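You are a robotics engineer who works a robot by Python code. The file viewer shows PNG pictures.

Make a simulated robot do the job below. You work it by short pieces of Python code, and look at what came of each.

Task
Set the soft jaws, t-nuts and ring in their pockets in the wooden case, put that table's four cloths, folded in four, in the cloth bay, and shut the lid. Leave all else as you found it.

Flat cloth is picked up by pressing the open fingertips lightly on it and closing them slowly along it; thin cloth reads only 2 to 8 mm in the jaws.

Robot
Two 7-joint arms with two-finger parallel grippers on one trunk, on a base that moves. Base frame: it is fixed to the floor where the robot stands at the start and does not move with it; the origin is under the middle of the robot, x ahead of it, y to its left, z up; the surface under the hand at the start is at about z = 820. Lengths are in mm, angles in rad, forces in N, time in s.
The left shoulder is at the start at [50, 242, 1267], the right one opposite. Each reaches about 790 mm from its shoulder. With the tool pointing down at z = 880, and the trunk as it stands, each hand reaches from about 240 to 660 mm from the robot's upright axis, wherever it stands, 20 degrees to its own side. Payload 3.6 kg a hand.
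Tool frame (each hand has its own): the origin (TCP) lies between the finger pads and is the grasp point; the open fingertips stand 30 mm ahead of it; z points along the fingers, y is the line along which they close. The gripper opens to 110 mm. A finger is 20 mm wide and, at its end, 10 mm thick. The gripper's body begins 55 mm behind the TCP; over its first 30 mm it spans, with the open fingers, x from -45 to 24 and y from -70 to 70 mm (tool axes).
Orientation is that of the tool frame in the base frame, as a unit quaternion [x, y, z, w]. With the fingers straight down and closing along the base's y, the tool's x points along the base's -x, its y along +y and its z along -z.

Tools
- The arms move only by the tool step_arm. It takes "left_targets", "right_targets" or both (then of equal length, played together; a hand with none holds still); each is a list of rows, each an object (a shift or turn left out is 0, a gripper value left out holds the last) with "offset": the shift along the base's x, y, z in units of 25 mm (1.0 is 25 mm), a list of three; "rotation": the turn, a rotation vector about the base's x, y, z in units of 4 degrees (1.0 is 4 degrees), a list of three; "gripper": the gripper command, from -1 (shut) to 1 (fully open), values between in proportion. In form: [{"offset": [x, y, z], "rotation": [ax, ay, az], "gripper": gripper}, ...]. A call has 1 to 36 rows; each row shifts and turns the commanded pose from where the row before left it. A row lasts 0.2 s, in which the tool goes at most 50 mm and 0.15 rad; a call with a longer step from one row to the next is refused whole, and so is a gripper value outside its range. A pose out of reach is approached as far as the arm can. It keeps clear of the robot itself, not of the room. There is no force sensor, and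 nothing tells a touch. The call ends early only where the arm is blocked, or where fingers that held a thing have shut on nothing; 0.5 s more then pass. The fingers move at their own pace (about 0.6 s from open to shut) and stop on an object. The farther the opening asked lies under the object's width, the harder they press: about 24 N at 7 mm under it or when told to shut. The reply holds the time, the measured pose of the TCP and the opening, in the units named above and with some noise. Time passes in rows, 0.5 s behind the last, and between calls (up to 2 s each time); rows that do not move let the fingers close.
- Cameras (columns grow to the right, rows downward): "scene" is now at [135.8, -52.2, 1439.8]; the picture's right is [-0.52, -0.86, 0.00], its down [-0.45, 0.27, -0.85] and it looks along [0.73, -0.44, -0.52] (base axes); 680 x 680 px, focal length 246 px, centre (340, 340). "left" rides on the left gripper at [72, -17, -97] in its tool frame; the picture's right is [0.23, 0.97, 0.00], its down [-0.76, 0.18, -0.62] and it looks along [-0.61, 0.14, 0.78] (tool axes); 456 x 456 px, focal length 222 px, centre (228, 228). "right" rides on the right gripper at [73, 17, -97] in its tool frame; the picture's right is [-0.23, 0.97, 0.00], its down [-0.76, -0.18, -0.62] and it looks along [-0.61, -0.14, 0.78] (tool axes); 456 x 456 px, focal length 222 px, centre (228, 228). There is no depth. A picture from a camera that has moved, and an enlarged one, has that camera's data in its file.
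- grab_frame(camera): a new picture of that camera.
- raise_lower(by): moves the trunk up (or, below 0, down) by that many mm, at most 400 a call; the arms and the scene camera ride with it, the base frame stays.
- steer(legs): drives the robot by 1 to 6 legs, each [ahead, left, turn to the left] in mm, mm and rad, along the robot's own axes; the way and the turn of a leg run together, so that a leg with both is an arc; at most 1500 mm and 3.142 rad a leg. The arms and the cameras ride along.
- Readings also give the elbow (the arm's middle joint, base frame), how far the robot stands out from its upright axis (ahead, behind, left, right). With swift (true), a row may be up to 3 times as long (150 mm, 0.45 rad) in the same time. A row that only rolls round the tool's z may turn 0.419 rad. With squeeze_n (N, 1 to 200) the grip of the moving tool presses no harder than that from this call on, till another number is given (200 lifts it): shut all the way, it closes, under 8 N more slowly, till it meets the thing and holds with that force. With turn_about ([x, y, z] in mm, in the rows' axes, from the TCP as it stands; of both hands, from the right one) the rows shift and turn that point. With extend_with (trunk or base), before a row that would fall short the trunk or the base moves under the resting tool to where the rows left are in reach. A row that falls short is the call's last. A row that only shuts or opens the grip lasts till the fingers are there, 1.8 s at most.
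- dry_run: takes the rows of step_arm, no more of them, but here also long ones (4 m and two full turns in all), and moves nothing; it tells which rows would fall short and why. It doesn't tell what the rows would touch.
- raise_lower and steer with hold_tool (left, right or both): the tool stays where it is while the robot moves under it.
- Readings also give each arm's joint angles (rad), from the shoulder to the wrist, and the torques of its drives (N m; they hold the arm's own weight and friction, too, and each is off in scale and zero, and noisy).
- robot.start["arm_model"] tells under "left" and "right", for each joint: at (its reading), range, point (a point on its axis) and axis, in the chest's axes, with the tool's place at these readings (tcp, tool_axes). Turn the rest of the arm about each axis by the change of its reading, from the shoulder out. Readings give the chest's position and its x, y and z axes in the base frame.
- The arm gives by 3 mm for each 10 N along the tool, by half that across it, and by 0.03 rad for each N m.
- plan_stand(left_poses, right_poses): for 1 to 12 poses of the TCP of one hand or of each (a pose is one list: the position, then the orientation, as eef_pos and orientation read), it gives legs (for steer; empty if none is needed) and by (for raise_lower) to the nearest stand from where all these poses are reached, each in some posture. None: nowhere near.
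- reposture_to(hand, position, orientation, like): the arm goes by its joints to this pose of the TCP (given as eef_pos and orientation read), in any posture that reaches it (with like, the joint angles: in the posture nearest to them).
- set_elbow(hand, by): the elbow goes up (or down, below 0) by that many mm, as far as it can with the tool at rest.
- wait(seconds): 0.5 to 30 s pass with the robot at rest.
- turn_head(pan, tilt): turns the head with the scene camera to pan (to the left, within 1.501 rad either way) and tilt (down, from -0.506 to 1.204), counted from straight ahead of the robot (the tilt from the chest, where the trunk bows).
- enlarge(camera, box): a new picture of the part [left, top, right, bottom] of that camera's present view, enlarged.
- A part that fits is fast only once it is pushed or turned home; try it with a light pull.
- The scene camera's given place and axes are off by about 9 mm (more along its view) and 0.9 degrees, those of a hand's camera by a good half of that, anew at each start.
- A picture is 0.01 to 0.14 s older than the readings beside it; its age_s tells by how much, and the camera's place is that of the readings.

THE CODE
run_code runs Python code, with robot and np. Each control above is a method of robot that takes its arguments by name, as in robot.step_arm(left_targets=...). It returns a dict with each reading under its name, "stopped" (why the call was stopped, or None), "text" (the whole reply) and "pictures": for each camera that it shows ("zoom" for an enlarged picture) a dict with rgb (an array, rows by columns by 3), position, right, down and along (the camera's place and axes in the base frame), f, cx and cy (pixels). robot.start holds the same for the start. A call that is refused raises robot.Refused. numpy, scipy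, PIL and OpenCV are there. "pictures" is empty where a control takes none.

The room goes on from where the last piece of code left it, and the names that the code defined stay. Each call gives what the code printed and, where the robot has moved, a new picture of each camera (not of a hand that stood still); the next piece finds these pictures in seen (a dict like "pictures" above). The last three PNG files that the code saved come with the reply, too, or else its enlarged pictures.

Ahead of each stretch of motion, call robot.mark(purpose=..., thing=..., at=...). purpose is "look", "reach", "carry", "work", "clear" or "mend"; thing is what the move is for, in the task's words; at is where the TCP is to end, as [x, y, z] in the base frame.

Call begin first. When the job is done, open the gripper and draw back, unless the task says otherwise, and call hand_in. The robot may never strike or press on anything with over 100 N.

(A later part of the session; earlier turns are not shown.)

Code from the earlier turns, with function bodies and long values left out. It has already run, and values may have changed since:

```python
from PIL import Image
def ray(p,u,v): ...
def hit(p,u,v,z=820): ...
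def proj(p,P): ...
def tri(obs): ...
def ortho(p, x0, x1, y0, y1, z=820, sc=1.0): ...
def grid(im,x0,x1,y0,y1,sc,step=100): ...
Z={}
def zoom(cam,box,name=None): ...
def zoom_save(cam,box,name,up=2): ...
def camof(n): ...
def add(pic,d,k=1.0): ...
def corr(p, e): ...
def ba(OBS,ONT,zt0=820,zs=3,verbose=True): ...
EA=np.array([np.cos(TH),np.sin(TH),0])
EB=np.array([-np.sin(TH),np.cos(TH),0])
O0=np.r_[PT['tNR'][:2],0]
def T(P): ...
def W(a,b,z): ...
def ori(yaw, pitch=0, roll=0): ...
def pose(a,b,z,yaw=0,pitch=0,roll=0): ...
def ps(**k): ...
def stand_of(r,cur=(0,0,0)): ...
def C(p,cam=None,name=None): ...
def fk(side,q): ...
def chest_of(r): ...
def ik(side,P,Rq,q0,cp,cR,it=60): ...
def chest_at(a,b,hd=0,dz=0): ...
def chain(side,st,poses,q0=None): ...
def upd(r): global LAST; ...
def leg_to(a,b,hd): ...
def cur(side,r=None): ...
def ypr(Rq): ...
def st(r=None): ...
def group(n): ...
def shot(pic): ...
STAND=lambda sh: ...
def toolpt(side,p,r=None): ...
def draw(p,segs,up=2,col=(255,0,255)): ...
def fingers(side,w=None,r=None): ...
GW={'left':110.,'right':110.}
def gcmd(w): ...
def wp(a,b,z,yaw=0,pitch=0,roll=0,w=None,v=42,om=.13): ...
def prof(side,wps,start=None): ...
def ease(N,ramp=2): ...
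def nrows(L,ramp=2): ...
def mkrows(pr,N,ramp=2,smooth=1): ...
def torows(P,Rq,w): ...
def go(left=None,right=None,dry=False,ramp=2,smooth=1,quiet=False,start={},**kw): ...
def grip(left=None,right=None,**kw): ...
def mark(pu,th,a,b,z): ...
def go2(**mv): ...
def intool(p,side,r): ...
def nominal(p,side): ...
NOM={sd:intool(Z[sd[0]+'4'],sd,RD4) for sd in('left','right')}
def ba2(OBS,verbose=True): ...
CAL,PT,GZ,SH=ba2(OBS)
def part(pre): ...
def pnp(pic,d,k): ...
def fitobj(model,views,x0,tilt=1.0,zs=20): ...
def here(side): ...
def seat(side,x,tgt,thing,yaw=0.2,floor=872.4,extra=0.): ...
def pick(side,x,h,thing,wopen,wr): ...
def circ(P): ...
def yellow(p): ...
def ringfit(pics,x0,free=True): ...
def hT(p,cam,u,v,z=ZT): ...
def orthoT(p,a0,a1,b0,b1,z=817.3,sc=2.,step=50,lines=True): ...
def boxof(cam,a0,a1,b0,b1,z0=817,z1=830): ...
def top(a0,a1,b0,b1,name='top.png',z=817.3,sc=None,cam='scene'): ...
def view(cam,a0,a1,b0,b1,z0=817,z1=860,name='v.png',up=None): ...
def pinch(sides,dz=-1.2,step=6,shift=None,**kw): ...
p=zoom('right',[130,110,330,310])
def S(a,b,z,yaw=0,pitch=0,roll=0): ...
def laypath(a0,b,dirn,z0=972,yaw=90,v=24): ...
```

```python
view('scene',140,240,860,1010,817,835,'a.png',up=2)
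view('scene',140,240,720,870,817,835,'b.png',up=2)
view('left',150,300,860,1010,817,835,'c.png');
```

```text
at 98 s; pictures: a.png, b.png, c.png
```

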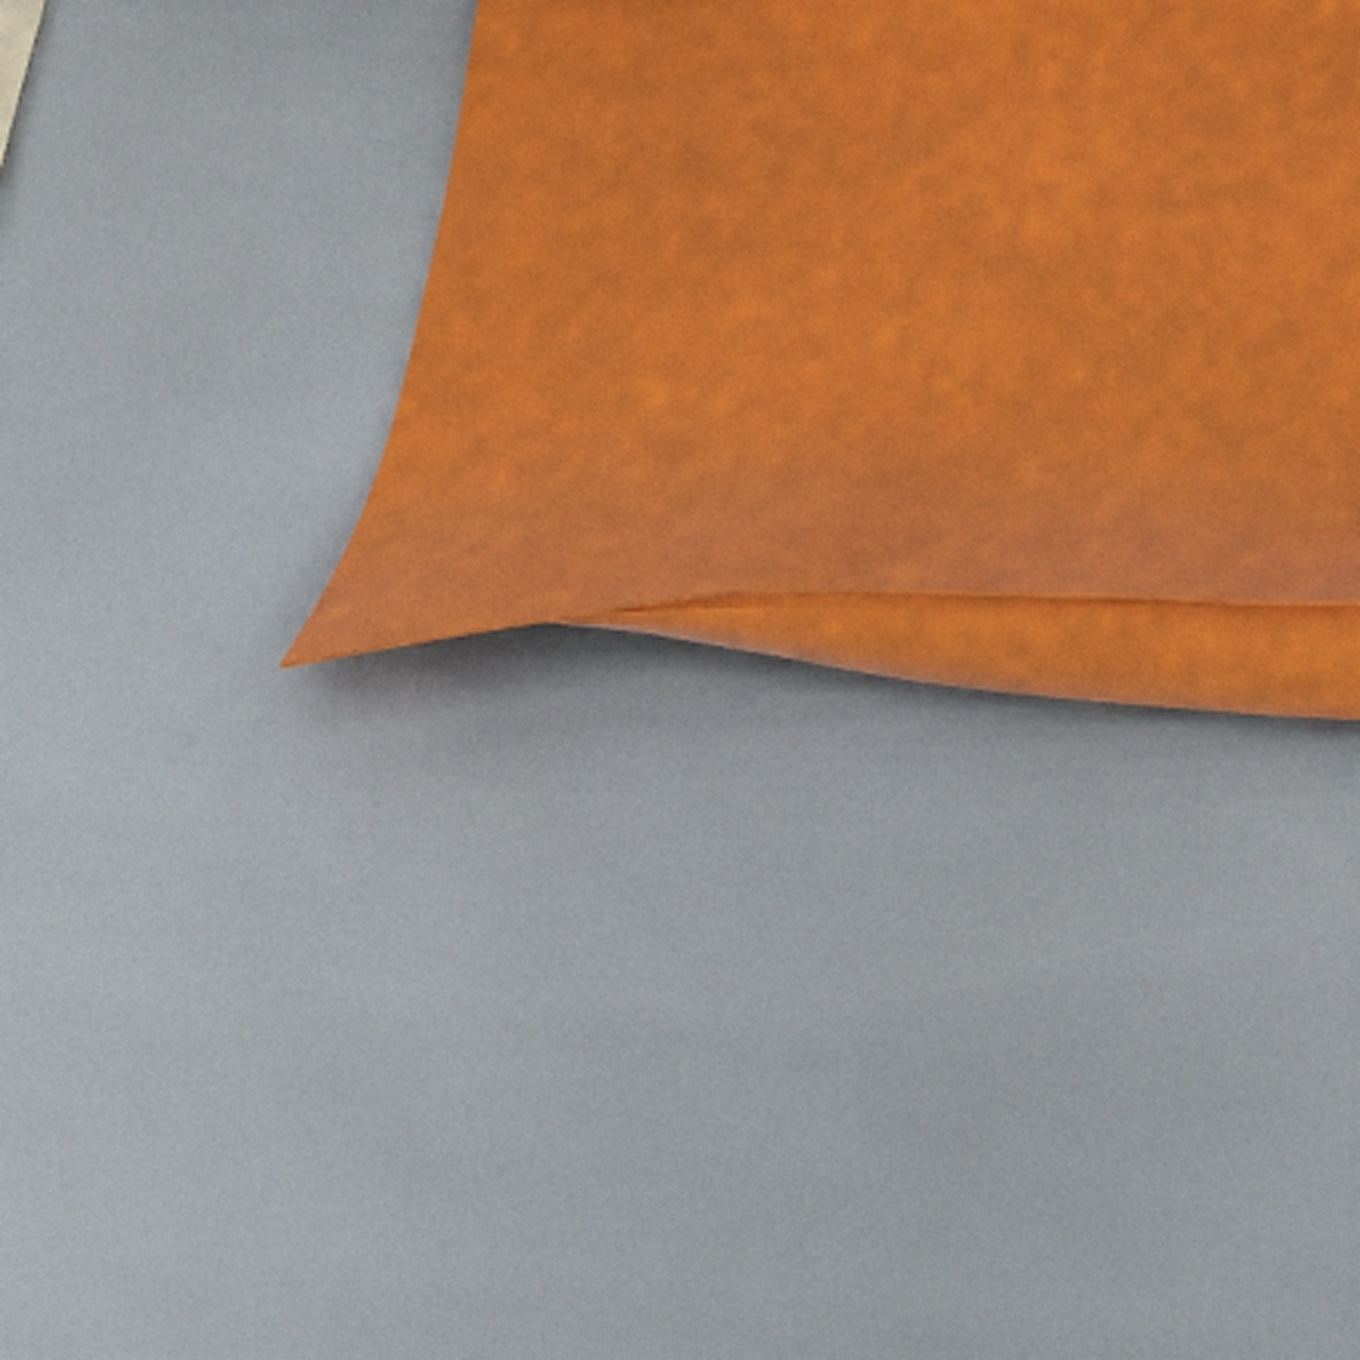

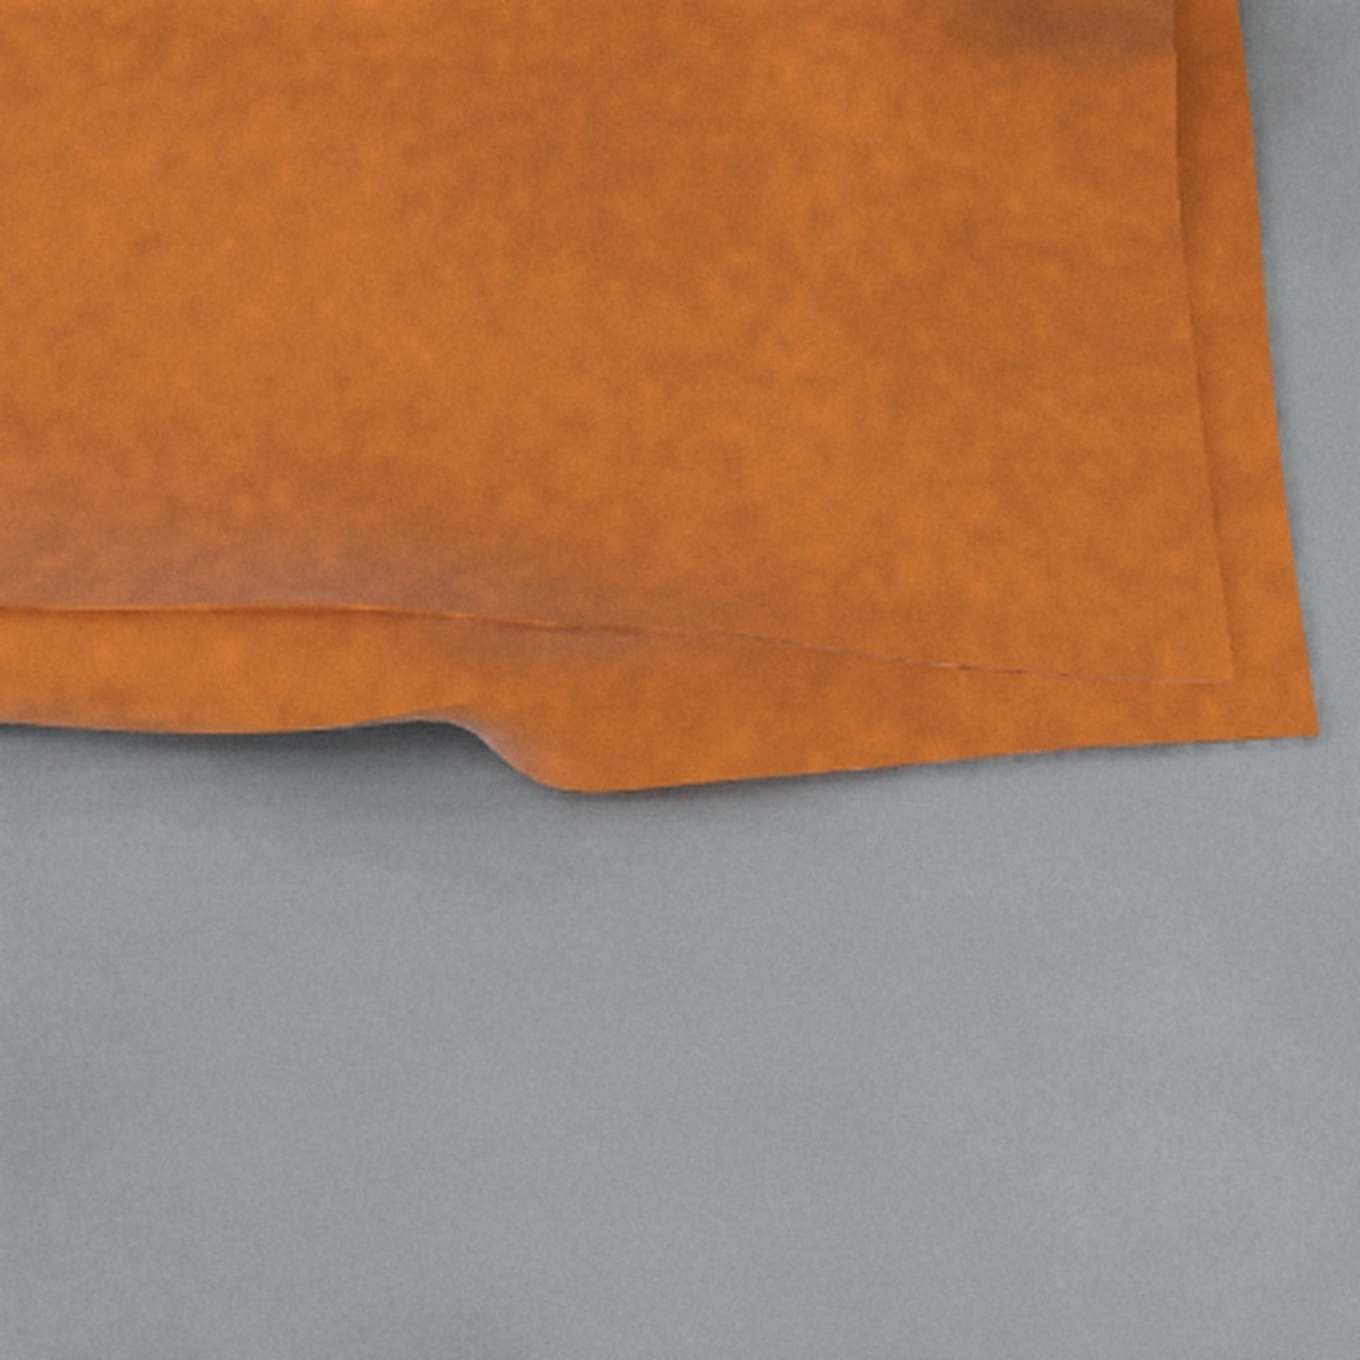

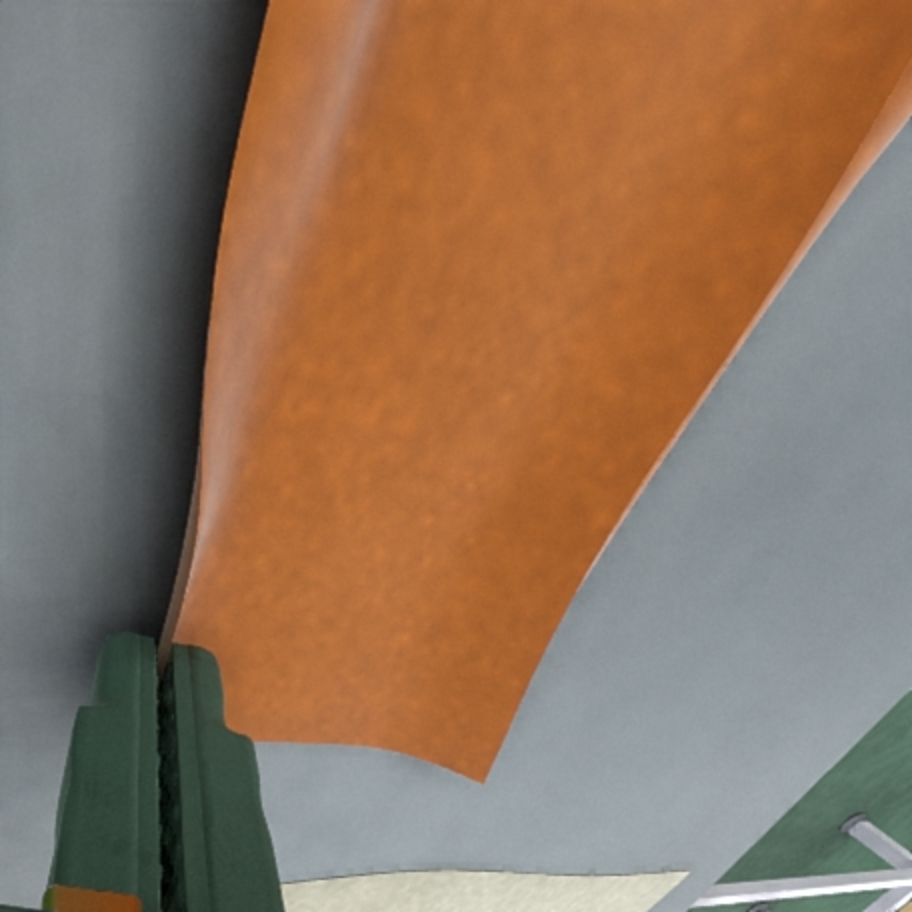

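```python
mark('mend','cloths',358,755,864)
f=lambda b:[wp(322,b,880,90,0,15,v=20),wp(358,b,876,90,0,15,v=20)]
r=go2(right=f(754.5),left=f(961.5),ramp=1)
view('scene',150,420,710,1010,817,860,'b.png');
```

```text
4 rows
t 99.4 stopped None | base [-128.   770.5] -0.4 chest z 1267.8
  left [358.3 960.7 876.3] ypr [90.1  0.1 14.9] w 2.0 q [1.34, 0.47, -1.74, 1.19, -2.04, 1.65, -1.33] elb [ 198.4 1128.  1172.2] tq [21.1, 1.1, 6.8, 2.1, 0.2, 0.0, -0.2]
  right [358.1 754.2 876.1] ypr [90.2  0.1 15. ] w 2.0 q [1.26, -0.01, -1.6, 0.81, 2.04, -1.76, -0.2] elb [ 207.5  564.  1148. ] tq [17.1, -2.1, 4.8, 1.2, 0.1, 0.0, 0.1]
at 99 s; pictures: scene, right, left, b.png
```

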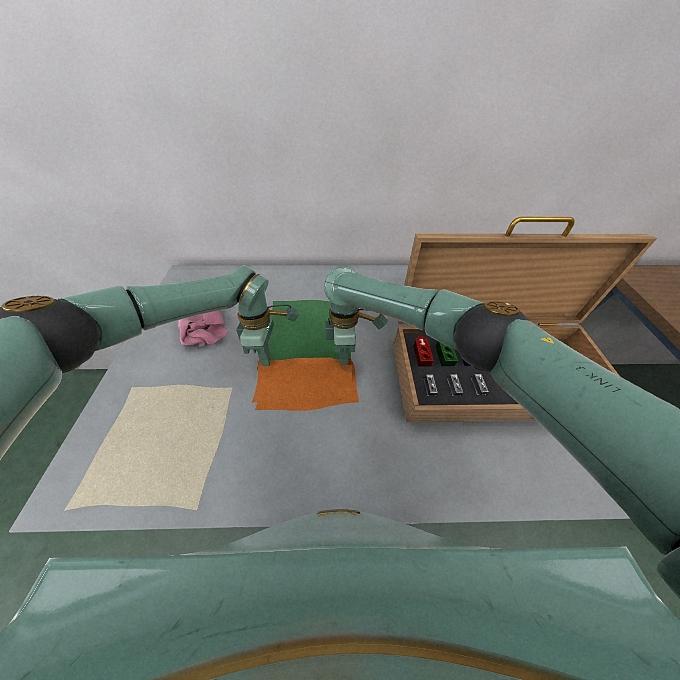

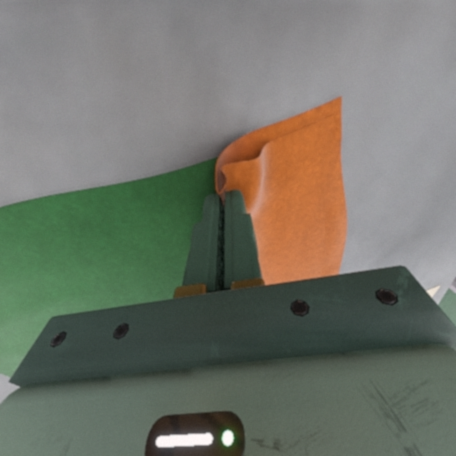

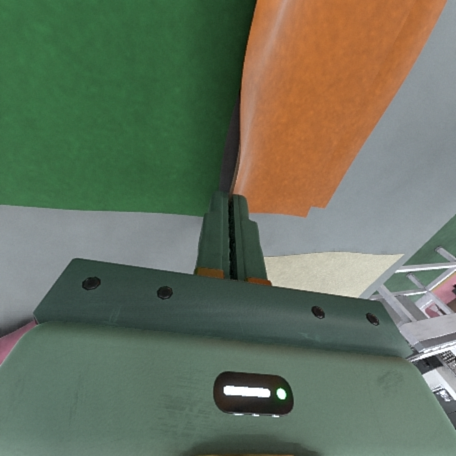

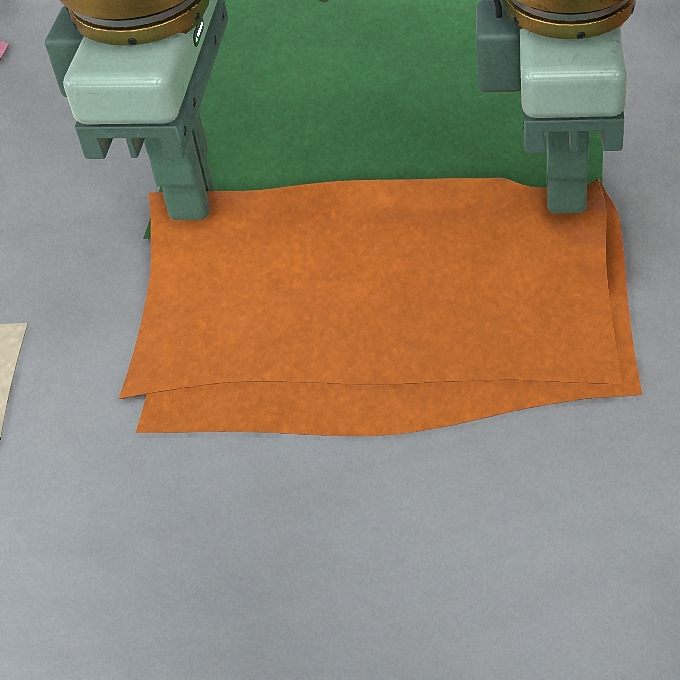

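```python
def camat(side,a,b,z,yaw,pitch=0,roll=0):
    n=NOM[side];Rq=ori(yaw,pitch,roll);q=dict(f=222.3,cx=228,cy=228,position=W(a,b,z)+Rq.apply(n['position']))
    for k in('right','down','along'): q[k]=Rq.apply(n[k])
    return C(q,side)
q=camat('right',163.3,756.4,850.6,89.9,.2);print('R pinch',[T(hit(q,u,v,819.5))[:2] for u,v in[(51,192),(409,131)]])
q=camat('right',164.1,756.3,850.6,90.1);print('R before',[T(hit(q,u,v,819.5))[:2] for u,v in[(27,203),(456,122)]])
q=camat('left',163.7,961.6,851.2,89.7,-.1,-.2);print('L pinch',[T(hit(q,u,v,820))[:2] for u,v in[(62,200),(342,255)]])
q=camat('left',164.7,962,851.2,89.9,.2,-.1);print('L before',[T(hit(q,u,v,820))[:2] for u,v in[(31,197),(364,260)]])
top(150,420,710,1010,'a.png');
view('right',250,400,700,800,817,880,'c.png');
```

```text
R pinch [array([270.2, 722.5]), array([ 56.9, 733.6])]
R before [array([292.4, 726.4]), array([ 34.8, 733.7])]
L pinch [array([276.9, 983.5]), array([ 57.3, 990.3])]
L before [array([298. , 986.5]), array([ 35.7, 992.2])]
at 99 s; pictures: a.png, c.png
```

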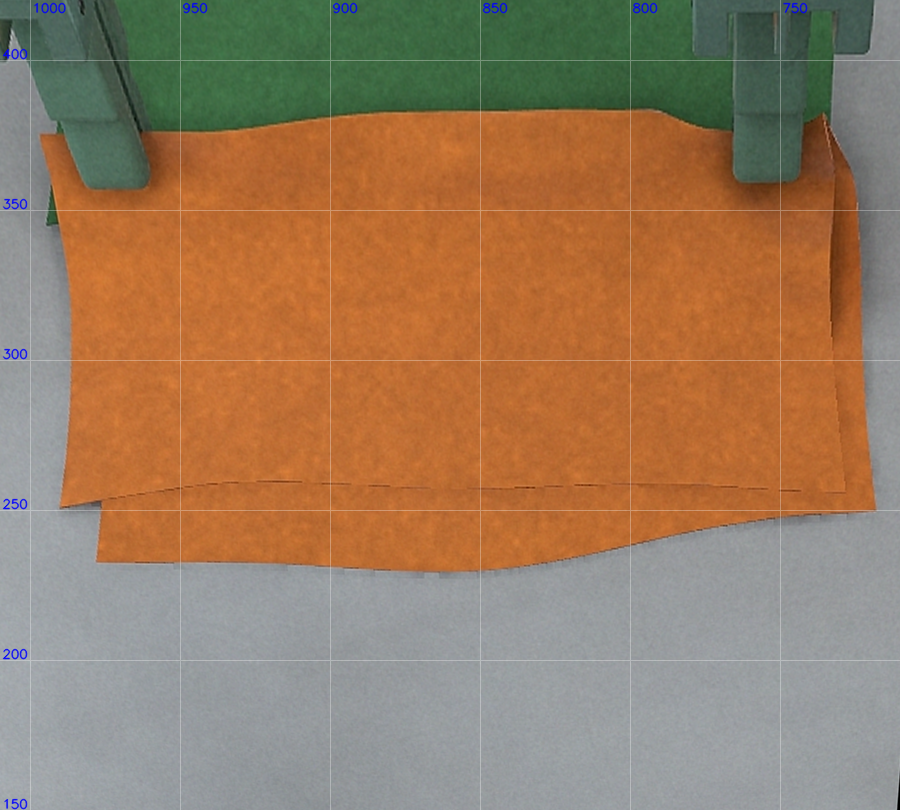

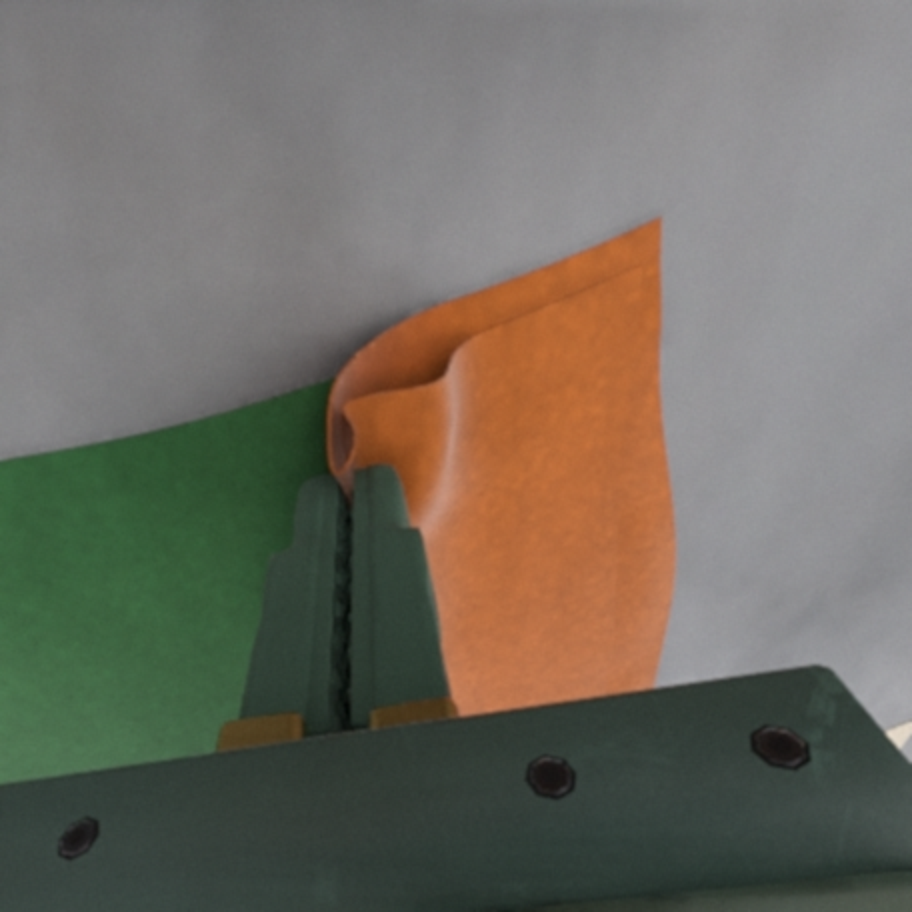

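```python
mark('clear','cloths',372,755,905)
f=lambda b:[wp(364,b,864,90,0,15,v=12)]
r=go(right=f(754.3),left=f(961),ramp=1,quiet=True)
r=grip(left=26,right=26)
mark('reach','cloths',305,853,915)
r=go2(right=[wp(374,754.3,895,90,0,14,v=18),wp(345,785,925,55,0,5,w=45),wp(305,853,915,0,w=60)],
      left=[wp(374,961,895,90,0,14,v=18),wp(345,1030,945,90,0,5,v=30),wp(290,1130,970,90,w=48,v=25)])
top(150,420,710,1010,'a.png');
```

```text
grip 26.0 26.0 None
16 rows
t 104.6 stopped None | base [-128.   770.4] -0.4 chest z 1267.3
  left [ 289.9 1130.1  969.8] ypr [90.1 -0.4  0.2] w 48.2 q [1.5, 1.19, -1.73, 1.89, -2.17, 1.55, -1.3] elb [  63.3 1293.4 1240.1] tq [14.2, 0.9, 8.0, 1.6, 0.0, -0.0, -0.3]
  right [305.1 853.  914.7] ypr [ 0.2 -0.2 -0.2] w 60.5 q [1.46, -0.11, -1.86, 1.2, 1.91, -1.5, 1.78] elb [ 219.4  593.1 1197. ] tq [14.8, -1.6, 7.0, 0.5, 0.0, 0.1, -0.0]
at 105 s; pictures: scene, right, left, a.png
```

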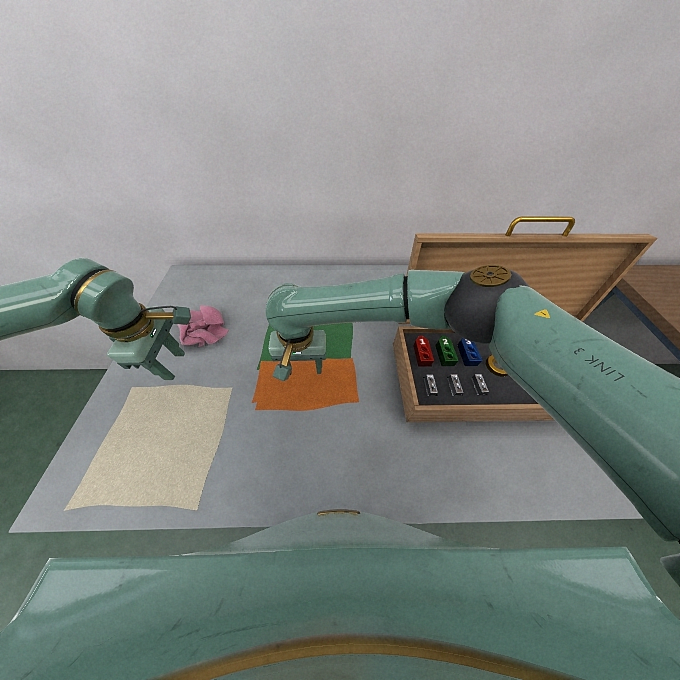

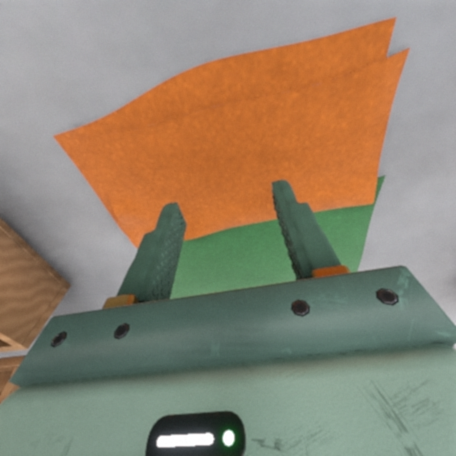

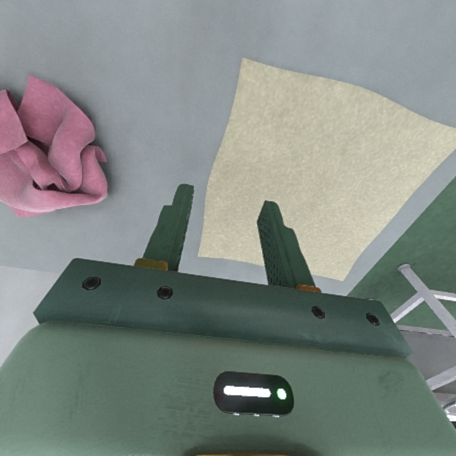

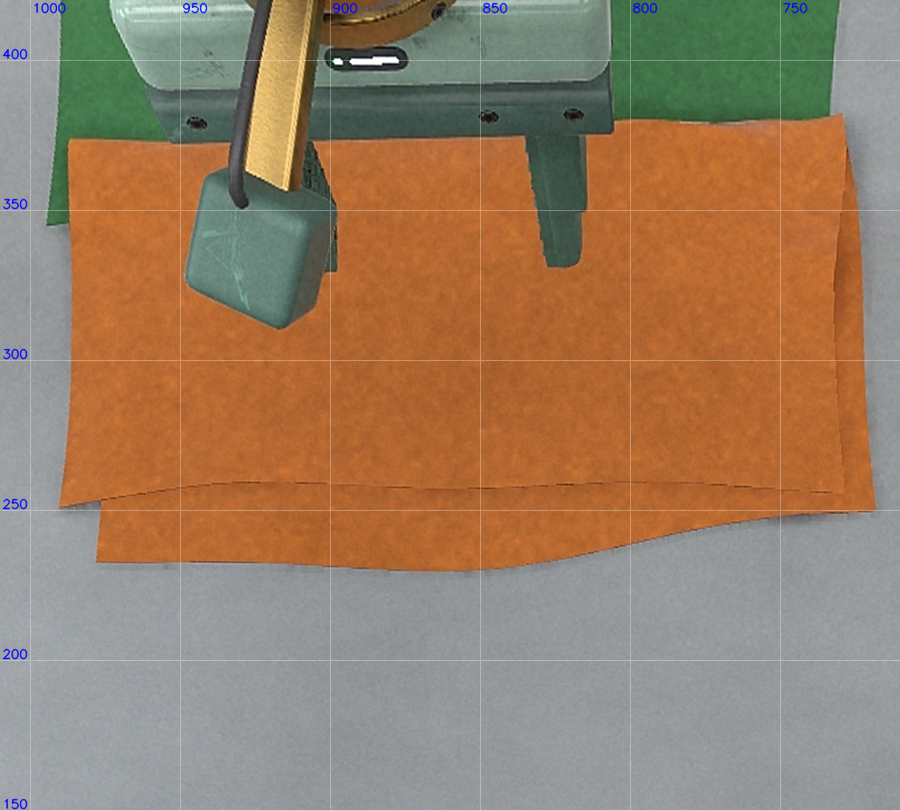

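```python
Z['pink5']=C(zoom('left',[0,60,170,230]),'left')
print([hT(seen['right'],'right',u,v,820) for u,v in[(54,136),(396,17),(410,48),(373,205),(185,240)]])
def goto_pinch(spec,w_step=8,zc=848.5,**kw):
    # spec: side -> (a,b,yaw); descend, press lightly and close slowly in one call
    pr={sd:prof(sd,[wp(a,b,zc+14,y,v=30),wp(a,b,zc,y,v=9)]) for sd,(a,b,y) in spec.items()}
    N=max(nrows(p[2][-1],1) for p in pr.values());rows={}
    n=max(int(np.ceil((GW[sd]-13)/w_step)) for sd in spec)
    for sd,p in pr.items():
        rr=mkrows(p,N,1,0)+[dict(gripper=gcmd(GW[sd]))]
        ws=list(np.linspace(GW[sd],13,n+1)[1:])
        rr+=[dict(gripper=gcmd(w),offset=[0,0,.0004*(-1)**i]) for i,w in enumerate(ws)]+[dict(gripper=-1)]
        rows[sd+'_targets']=rr;GW[sd]=0;CMD[sd]=S(spec[sd][0],spec[sd][1],zc,spec[sd][2])
    r=upd(robot.step_arm(**rows,**kw));st();return r
CMD={}
mark('reach','cloths',307,854,849)
r=goto_pinch(dict(right=(307,854,0)),w_step=6)
top(150,420,710,1010,'a.png')
p=zoom('right',[100,40,360,300]);Image.fromarray(p['rgb']).resize((912,912),Image.BICUBIC).save('b.png')
```

```text
[array([249.3, 720.6]), array([233.8, 977. ]), array([251.9, 989.6]), array([376.6, 986.8]), array([379.7, 787.6])]
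t 109.1 stopped None | base [-128.   770.5] -0.4 chest z 1267.4
  left [ 289.5 1130.1  970.1] ypr [90.1 -0.3  0.1] w 48.2 q [1.5, 1.19, -1.73, 1.88, -2.17, 1.55, -1.3] elb [  63.3 1293.4 1240.1] tq [14.1, 1.6, 8.0, 2.2, 0.1, -0.1, -0.2]
  right [307.  854.7 850.9] ypr [-0.1 -0.   0.1] w 9.5 q [1.31, -0.17, -1.88, 1.02, 1.79, -1.4, 1.67] elb [ 201.7  609.3 1153.8] tq [12.2, -2.7, 4.3, 0.2, -0.1, 0.0, 0.1]
at 109 s; pictures: scene, right, a.png, b.png
```

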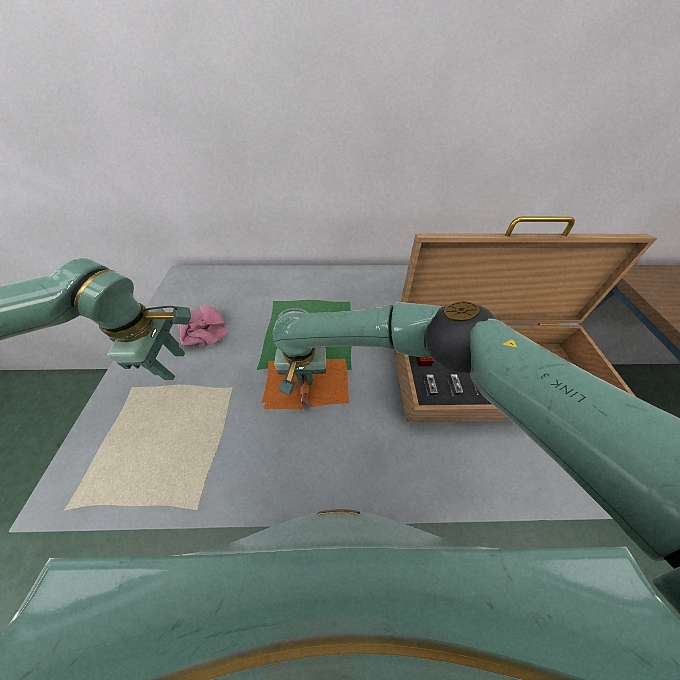

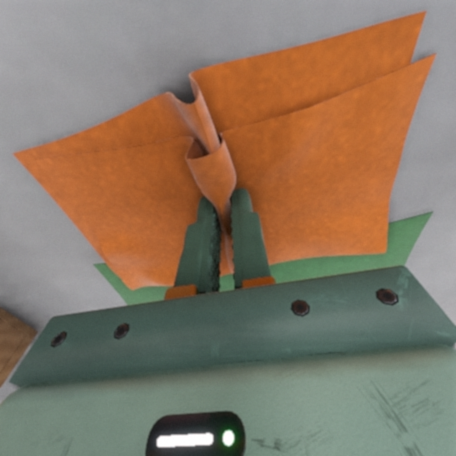

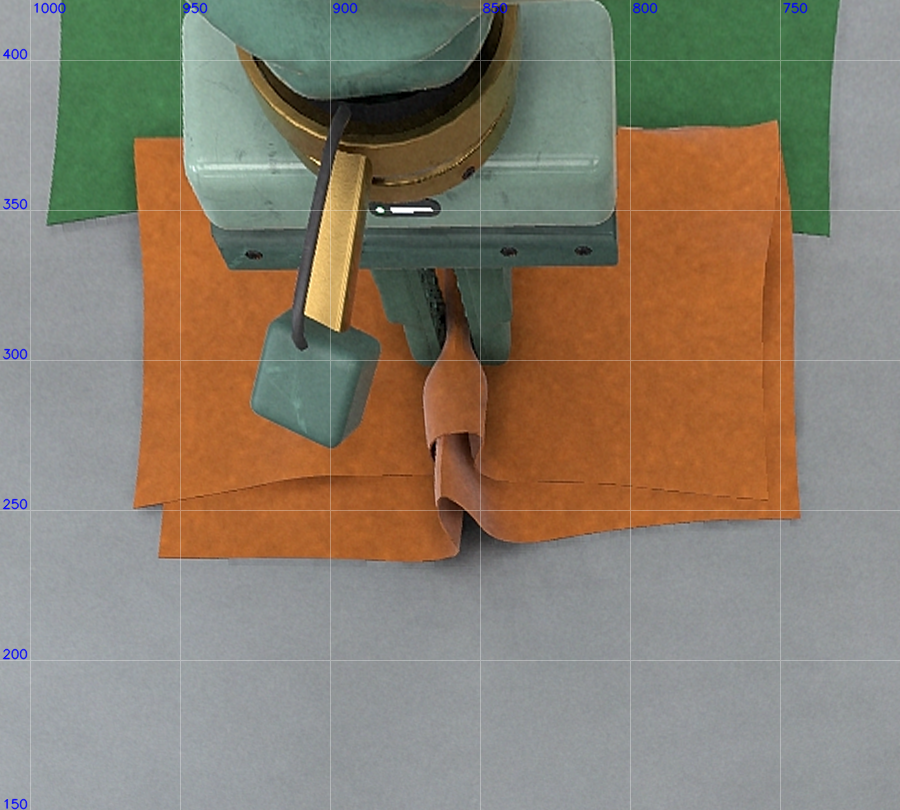

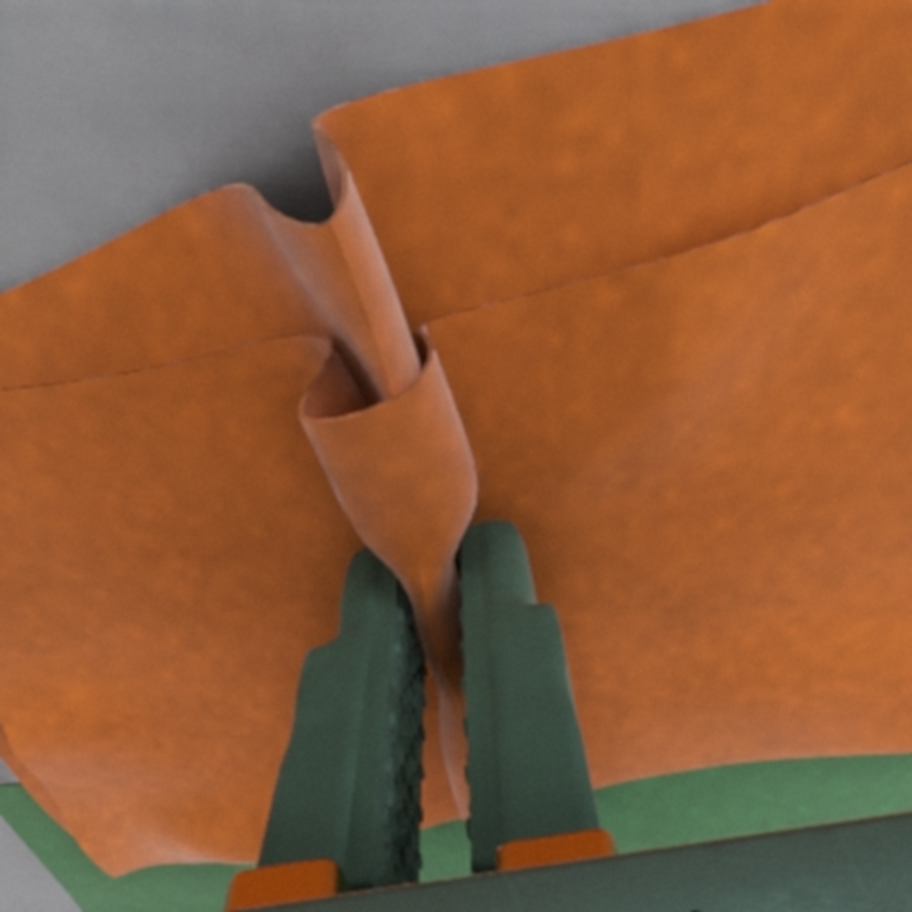

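```python
mark('carry','cloths',300,830,1030)
r=go2(right=[wp(305,854,965,0,v=26),wp(300,830,1030,0,v=26)],start=dict(right=CMD['right']))
p=zoom('right',[130,80,330,280]);Image.fromarray(p['rgb']).resize((912,912),Image.BICUBIC).save('b.png')
view('scene',200,400,730,930,880,1030,'a.png');
```

```text
9 rows
t 111.4 stopped None | base [-128.   770.5] -0.4 chest z 1267.6
  left [ 289.9 1130.1  969.9] ypr [90.1 -0.4  0.2] w 48.2 q [1.5, 1.19, -1.73, 1.88, -2.17, 1.55, -1.3] elb [  63.3 1293.4 1240.1] tq [14.2, 2.0, 8.1, 2.1, 0.0, -0.1, -0.2]
  right [ 299.7  830.1 1030.5] ypr [-0.1 -0.   0.2] w 9.2 q [1.7, 0.02, -1.78, 1.47, 2.13, -1.64, 1.93] elb [ 231.6  553.6 1275.9] tq [14.8, -0.9, 7.7, -0.6, 0.1, -0.0, -0.0]
at 113 s; pictures: scene, right, b.png, a.png
```

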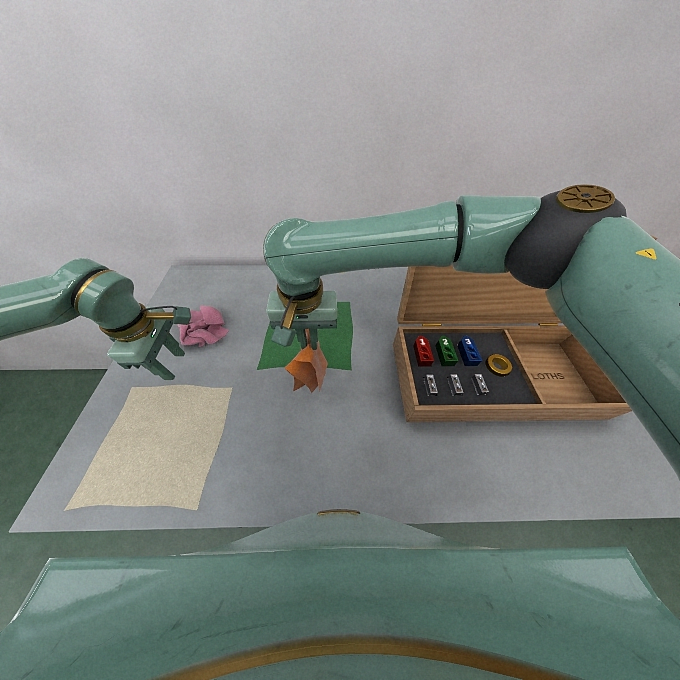

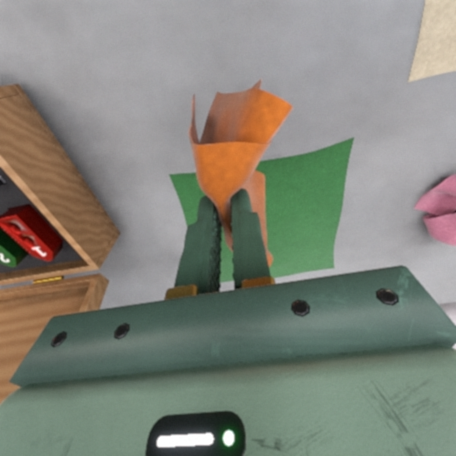

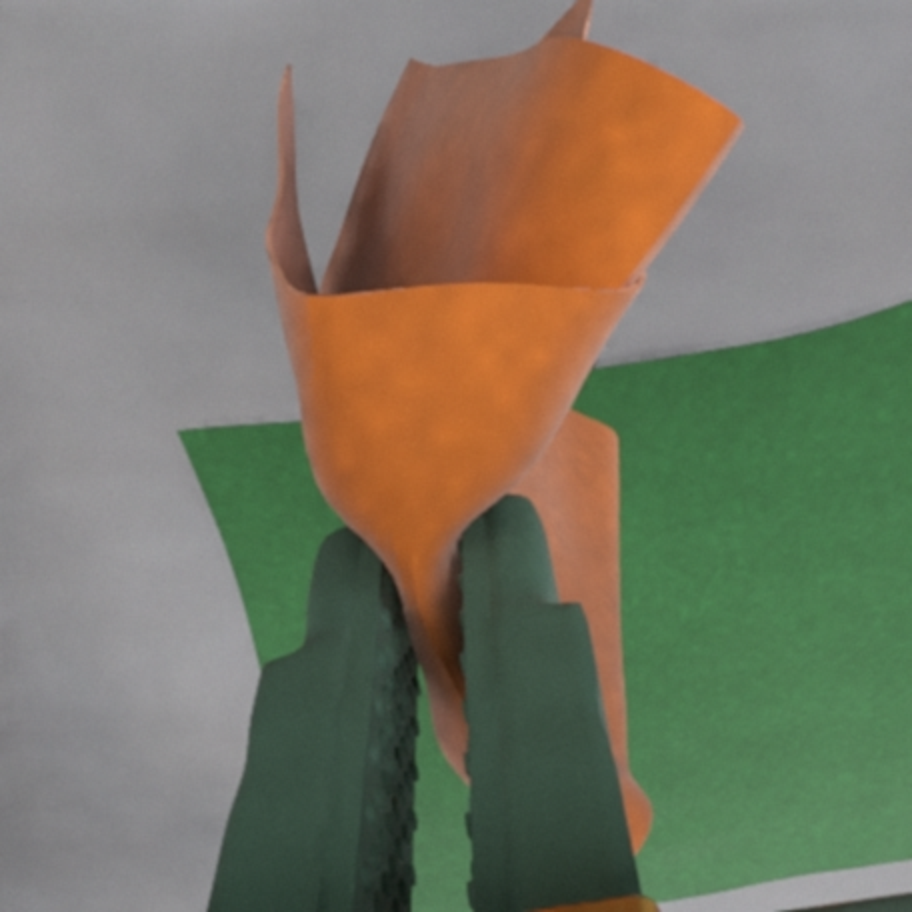

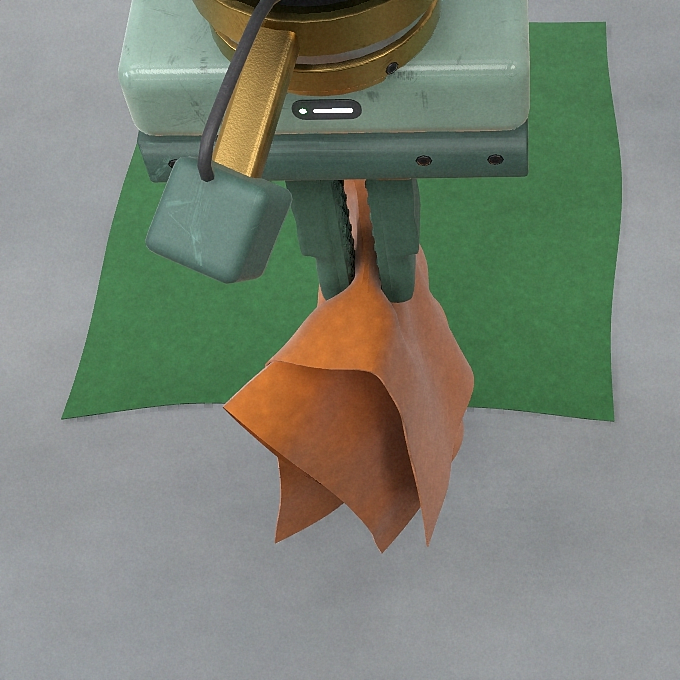

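```python
pr_=C(zoom('right',[130,80,330,280]),'right');psn=view('scene',200,400,730,930,880,1030,'a.png')
for n,a,b in[('inner ridge end',(223,407),(742,123)),('outer L',(268,361),(643,283)),('outer R',(383,378),(305,293)),('c outerR',(428,546),(289,65)),('c innerR',(382,553),(412,59)),('c L',(275,543),(590,-5))]:
    X,e=tri([(psn,*a),(pr_,b[0]/2,b[1]/2)]);print(n,T(X)-[299.7,830.1,1000.5],np.round(e,1))
```

```text
inner ridge end [-46.3  48.4 -11.1] [0.1 0.1]
outer L [-32.5  33.8  -4.3] [0.3 0.3]
outer R [-42.1  -6.4   0. ] [0. 0.]
c outerR [ -55.7  -16.3 -104.5] [0.3 0.3]
c innerR [ -48.     5.  -129.5] [0.9 0.9]
c L [ -53.8   42.8 -104.5] [0.5 0.5]
at 113 s; pictures: a.png
```

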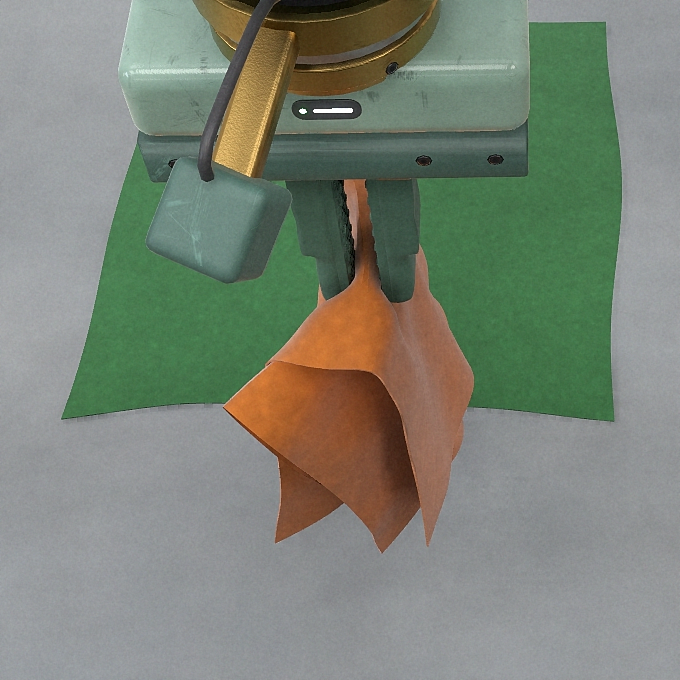

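```python
pa=corr(Z['s3_a'],CAL['scene']+SH['s3'])
bi=T(hit(pa,541/2,466/2,899.3));print('inner corner',bi)
for u,v in[(122,22),(358,495)]:
    o,d=ray(pa,u/2,v/2);t=(bi[1]-(o-O0)@EB)/(d@EB);print('floor',T(o+t*d))
def baypath(zf,a=318,be=153,v=22):
    return [wp(a,480,1078,0),wp(a,400,1050,0,v=34),wp(a,312,988+zf*.3,0,v=28),wp(a,250,946+zf*.6,0,v=v),wp(a,205,910+zf,0,v=v),wp(a,172,882+zf,0,v=v),wp(a,be,869+zf,0,v=v*.7)]
mark('carry','cloths',318,153,869)
r=go2(right=[wp(305,720,1075,0,v=36)]+baypath(0))
if r:
    view('scene',200,430,100,330,826,900,'a.png');
```

```text
inner corner [209.7 114.3 899.3]
floor [418.4 114.3 825. ]
floor [243.8 114.3 822.9]
27 rows
t 118.5 stopped None | base [-128.   770.5] -0.4 chest z 1267.7
  left [ 289.7 1130.3  970. ] ypr [90.1 -0.3  0.1] w 48.2 q [1.5, 1.19, -1.73, 1.88, -2.17, 1.55, -1.3] elb [  63.3 1293.4 1240.1] tq [13.5, 0.9, 8.2, 1.7, 0.1, -0.1, -0.3]
  right [317.6 153.8 869.8] ypr [0.1 0.2 0. ] w 2.8 q [1.2, 1.01, -1.62, 0.66, 2.15, -1.31, -0.04] elb [  87.8  282.3 1181. ] tq [10.4, 6.0, 3.4, -1.3, -0.3, 0.1, 0.0]
at 118 s; pictures: scene, right, a.png
```

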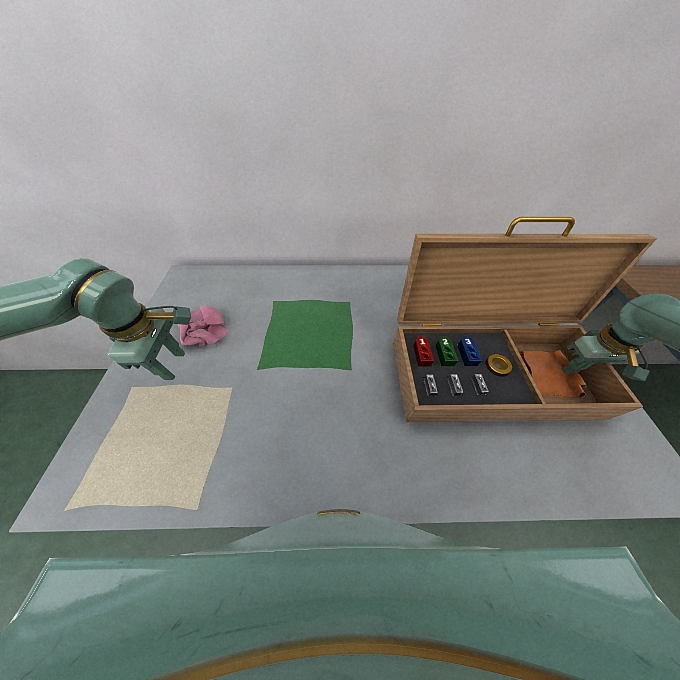

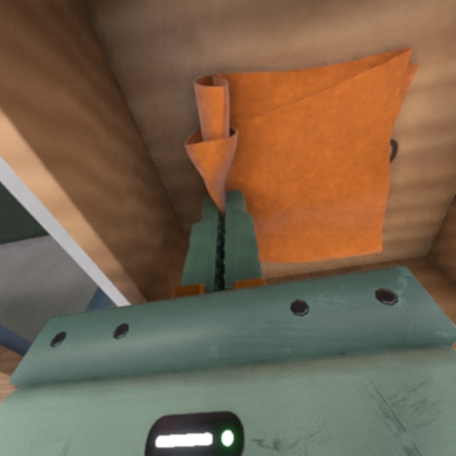

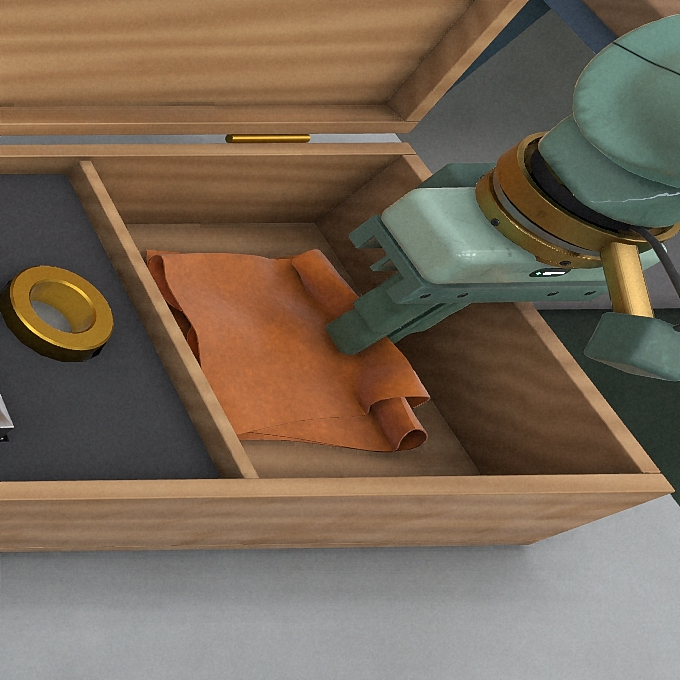

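```python
view('scene',250,400,190,300,826,850,'a.png',up=2)
p=zoom('right',[215,30,455,270]);Image.fromarray(p['rgb']).resize((912,912),Image.BICUBIC).save('b.png')
Image.fromarray(orthoT(C(seen['right'],'right'),200,420,100,330,830,4)).save('c.png')
```

```text
at 118 s; pictures: a.png, b.png, c.png
```

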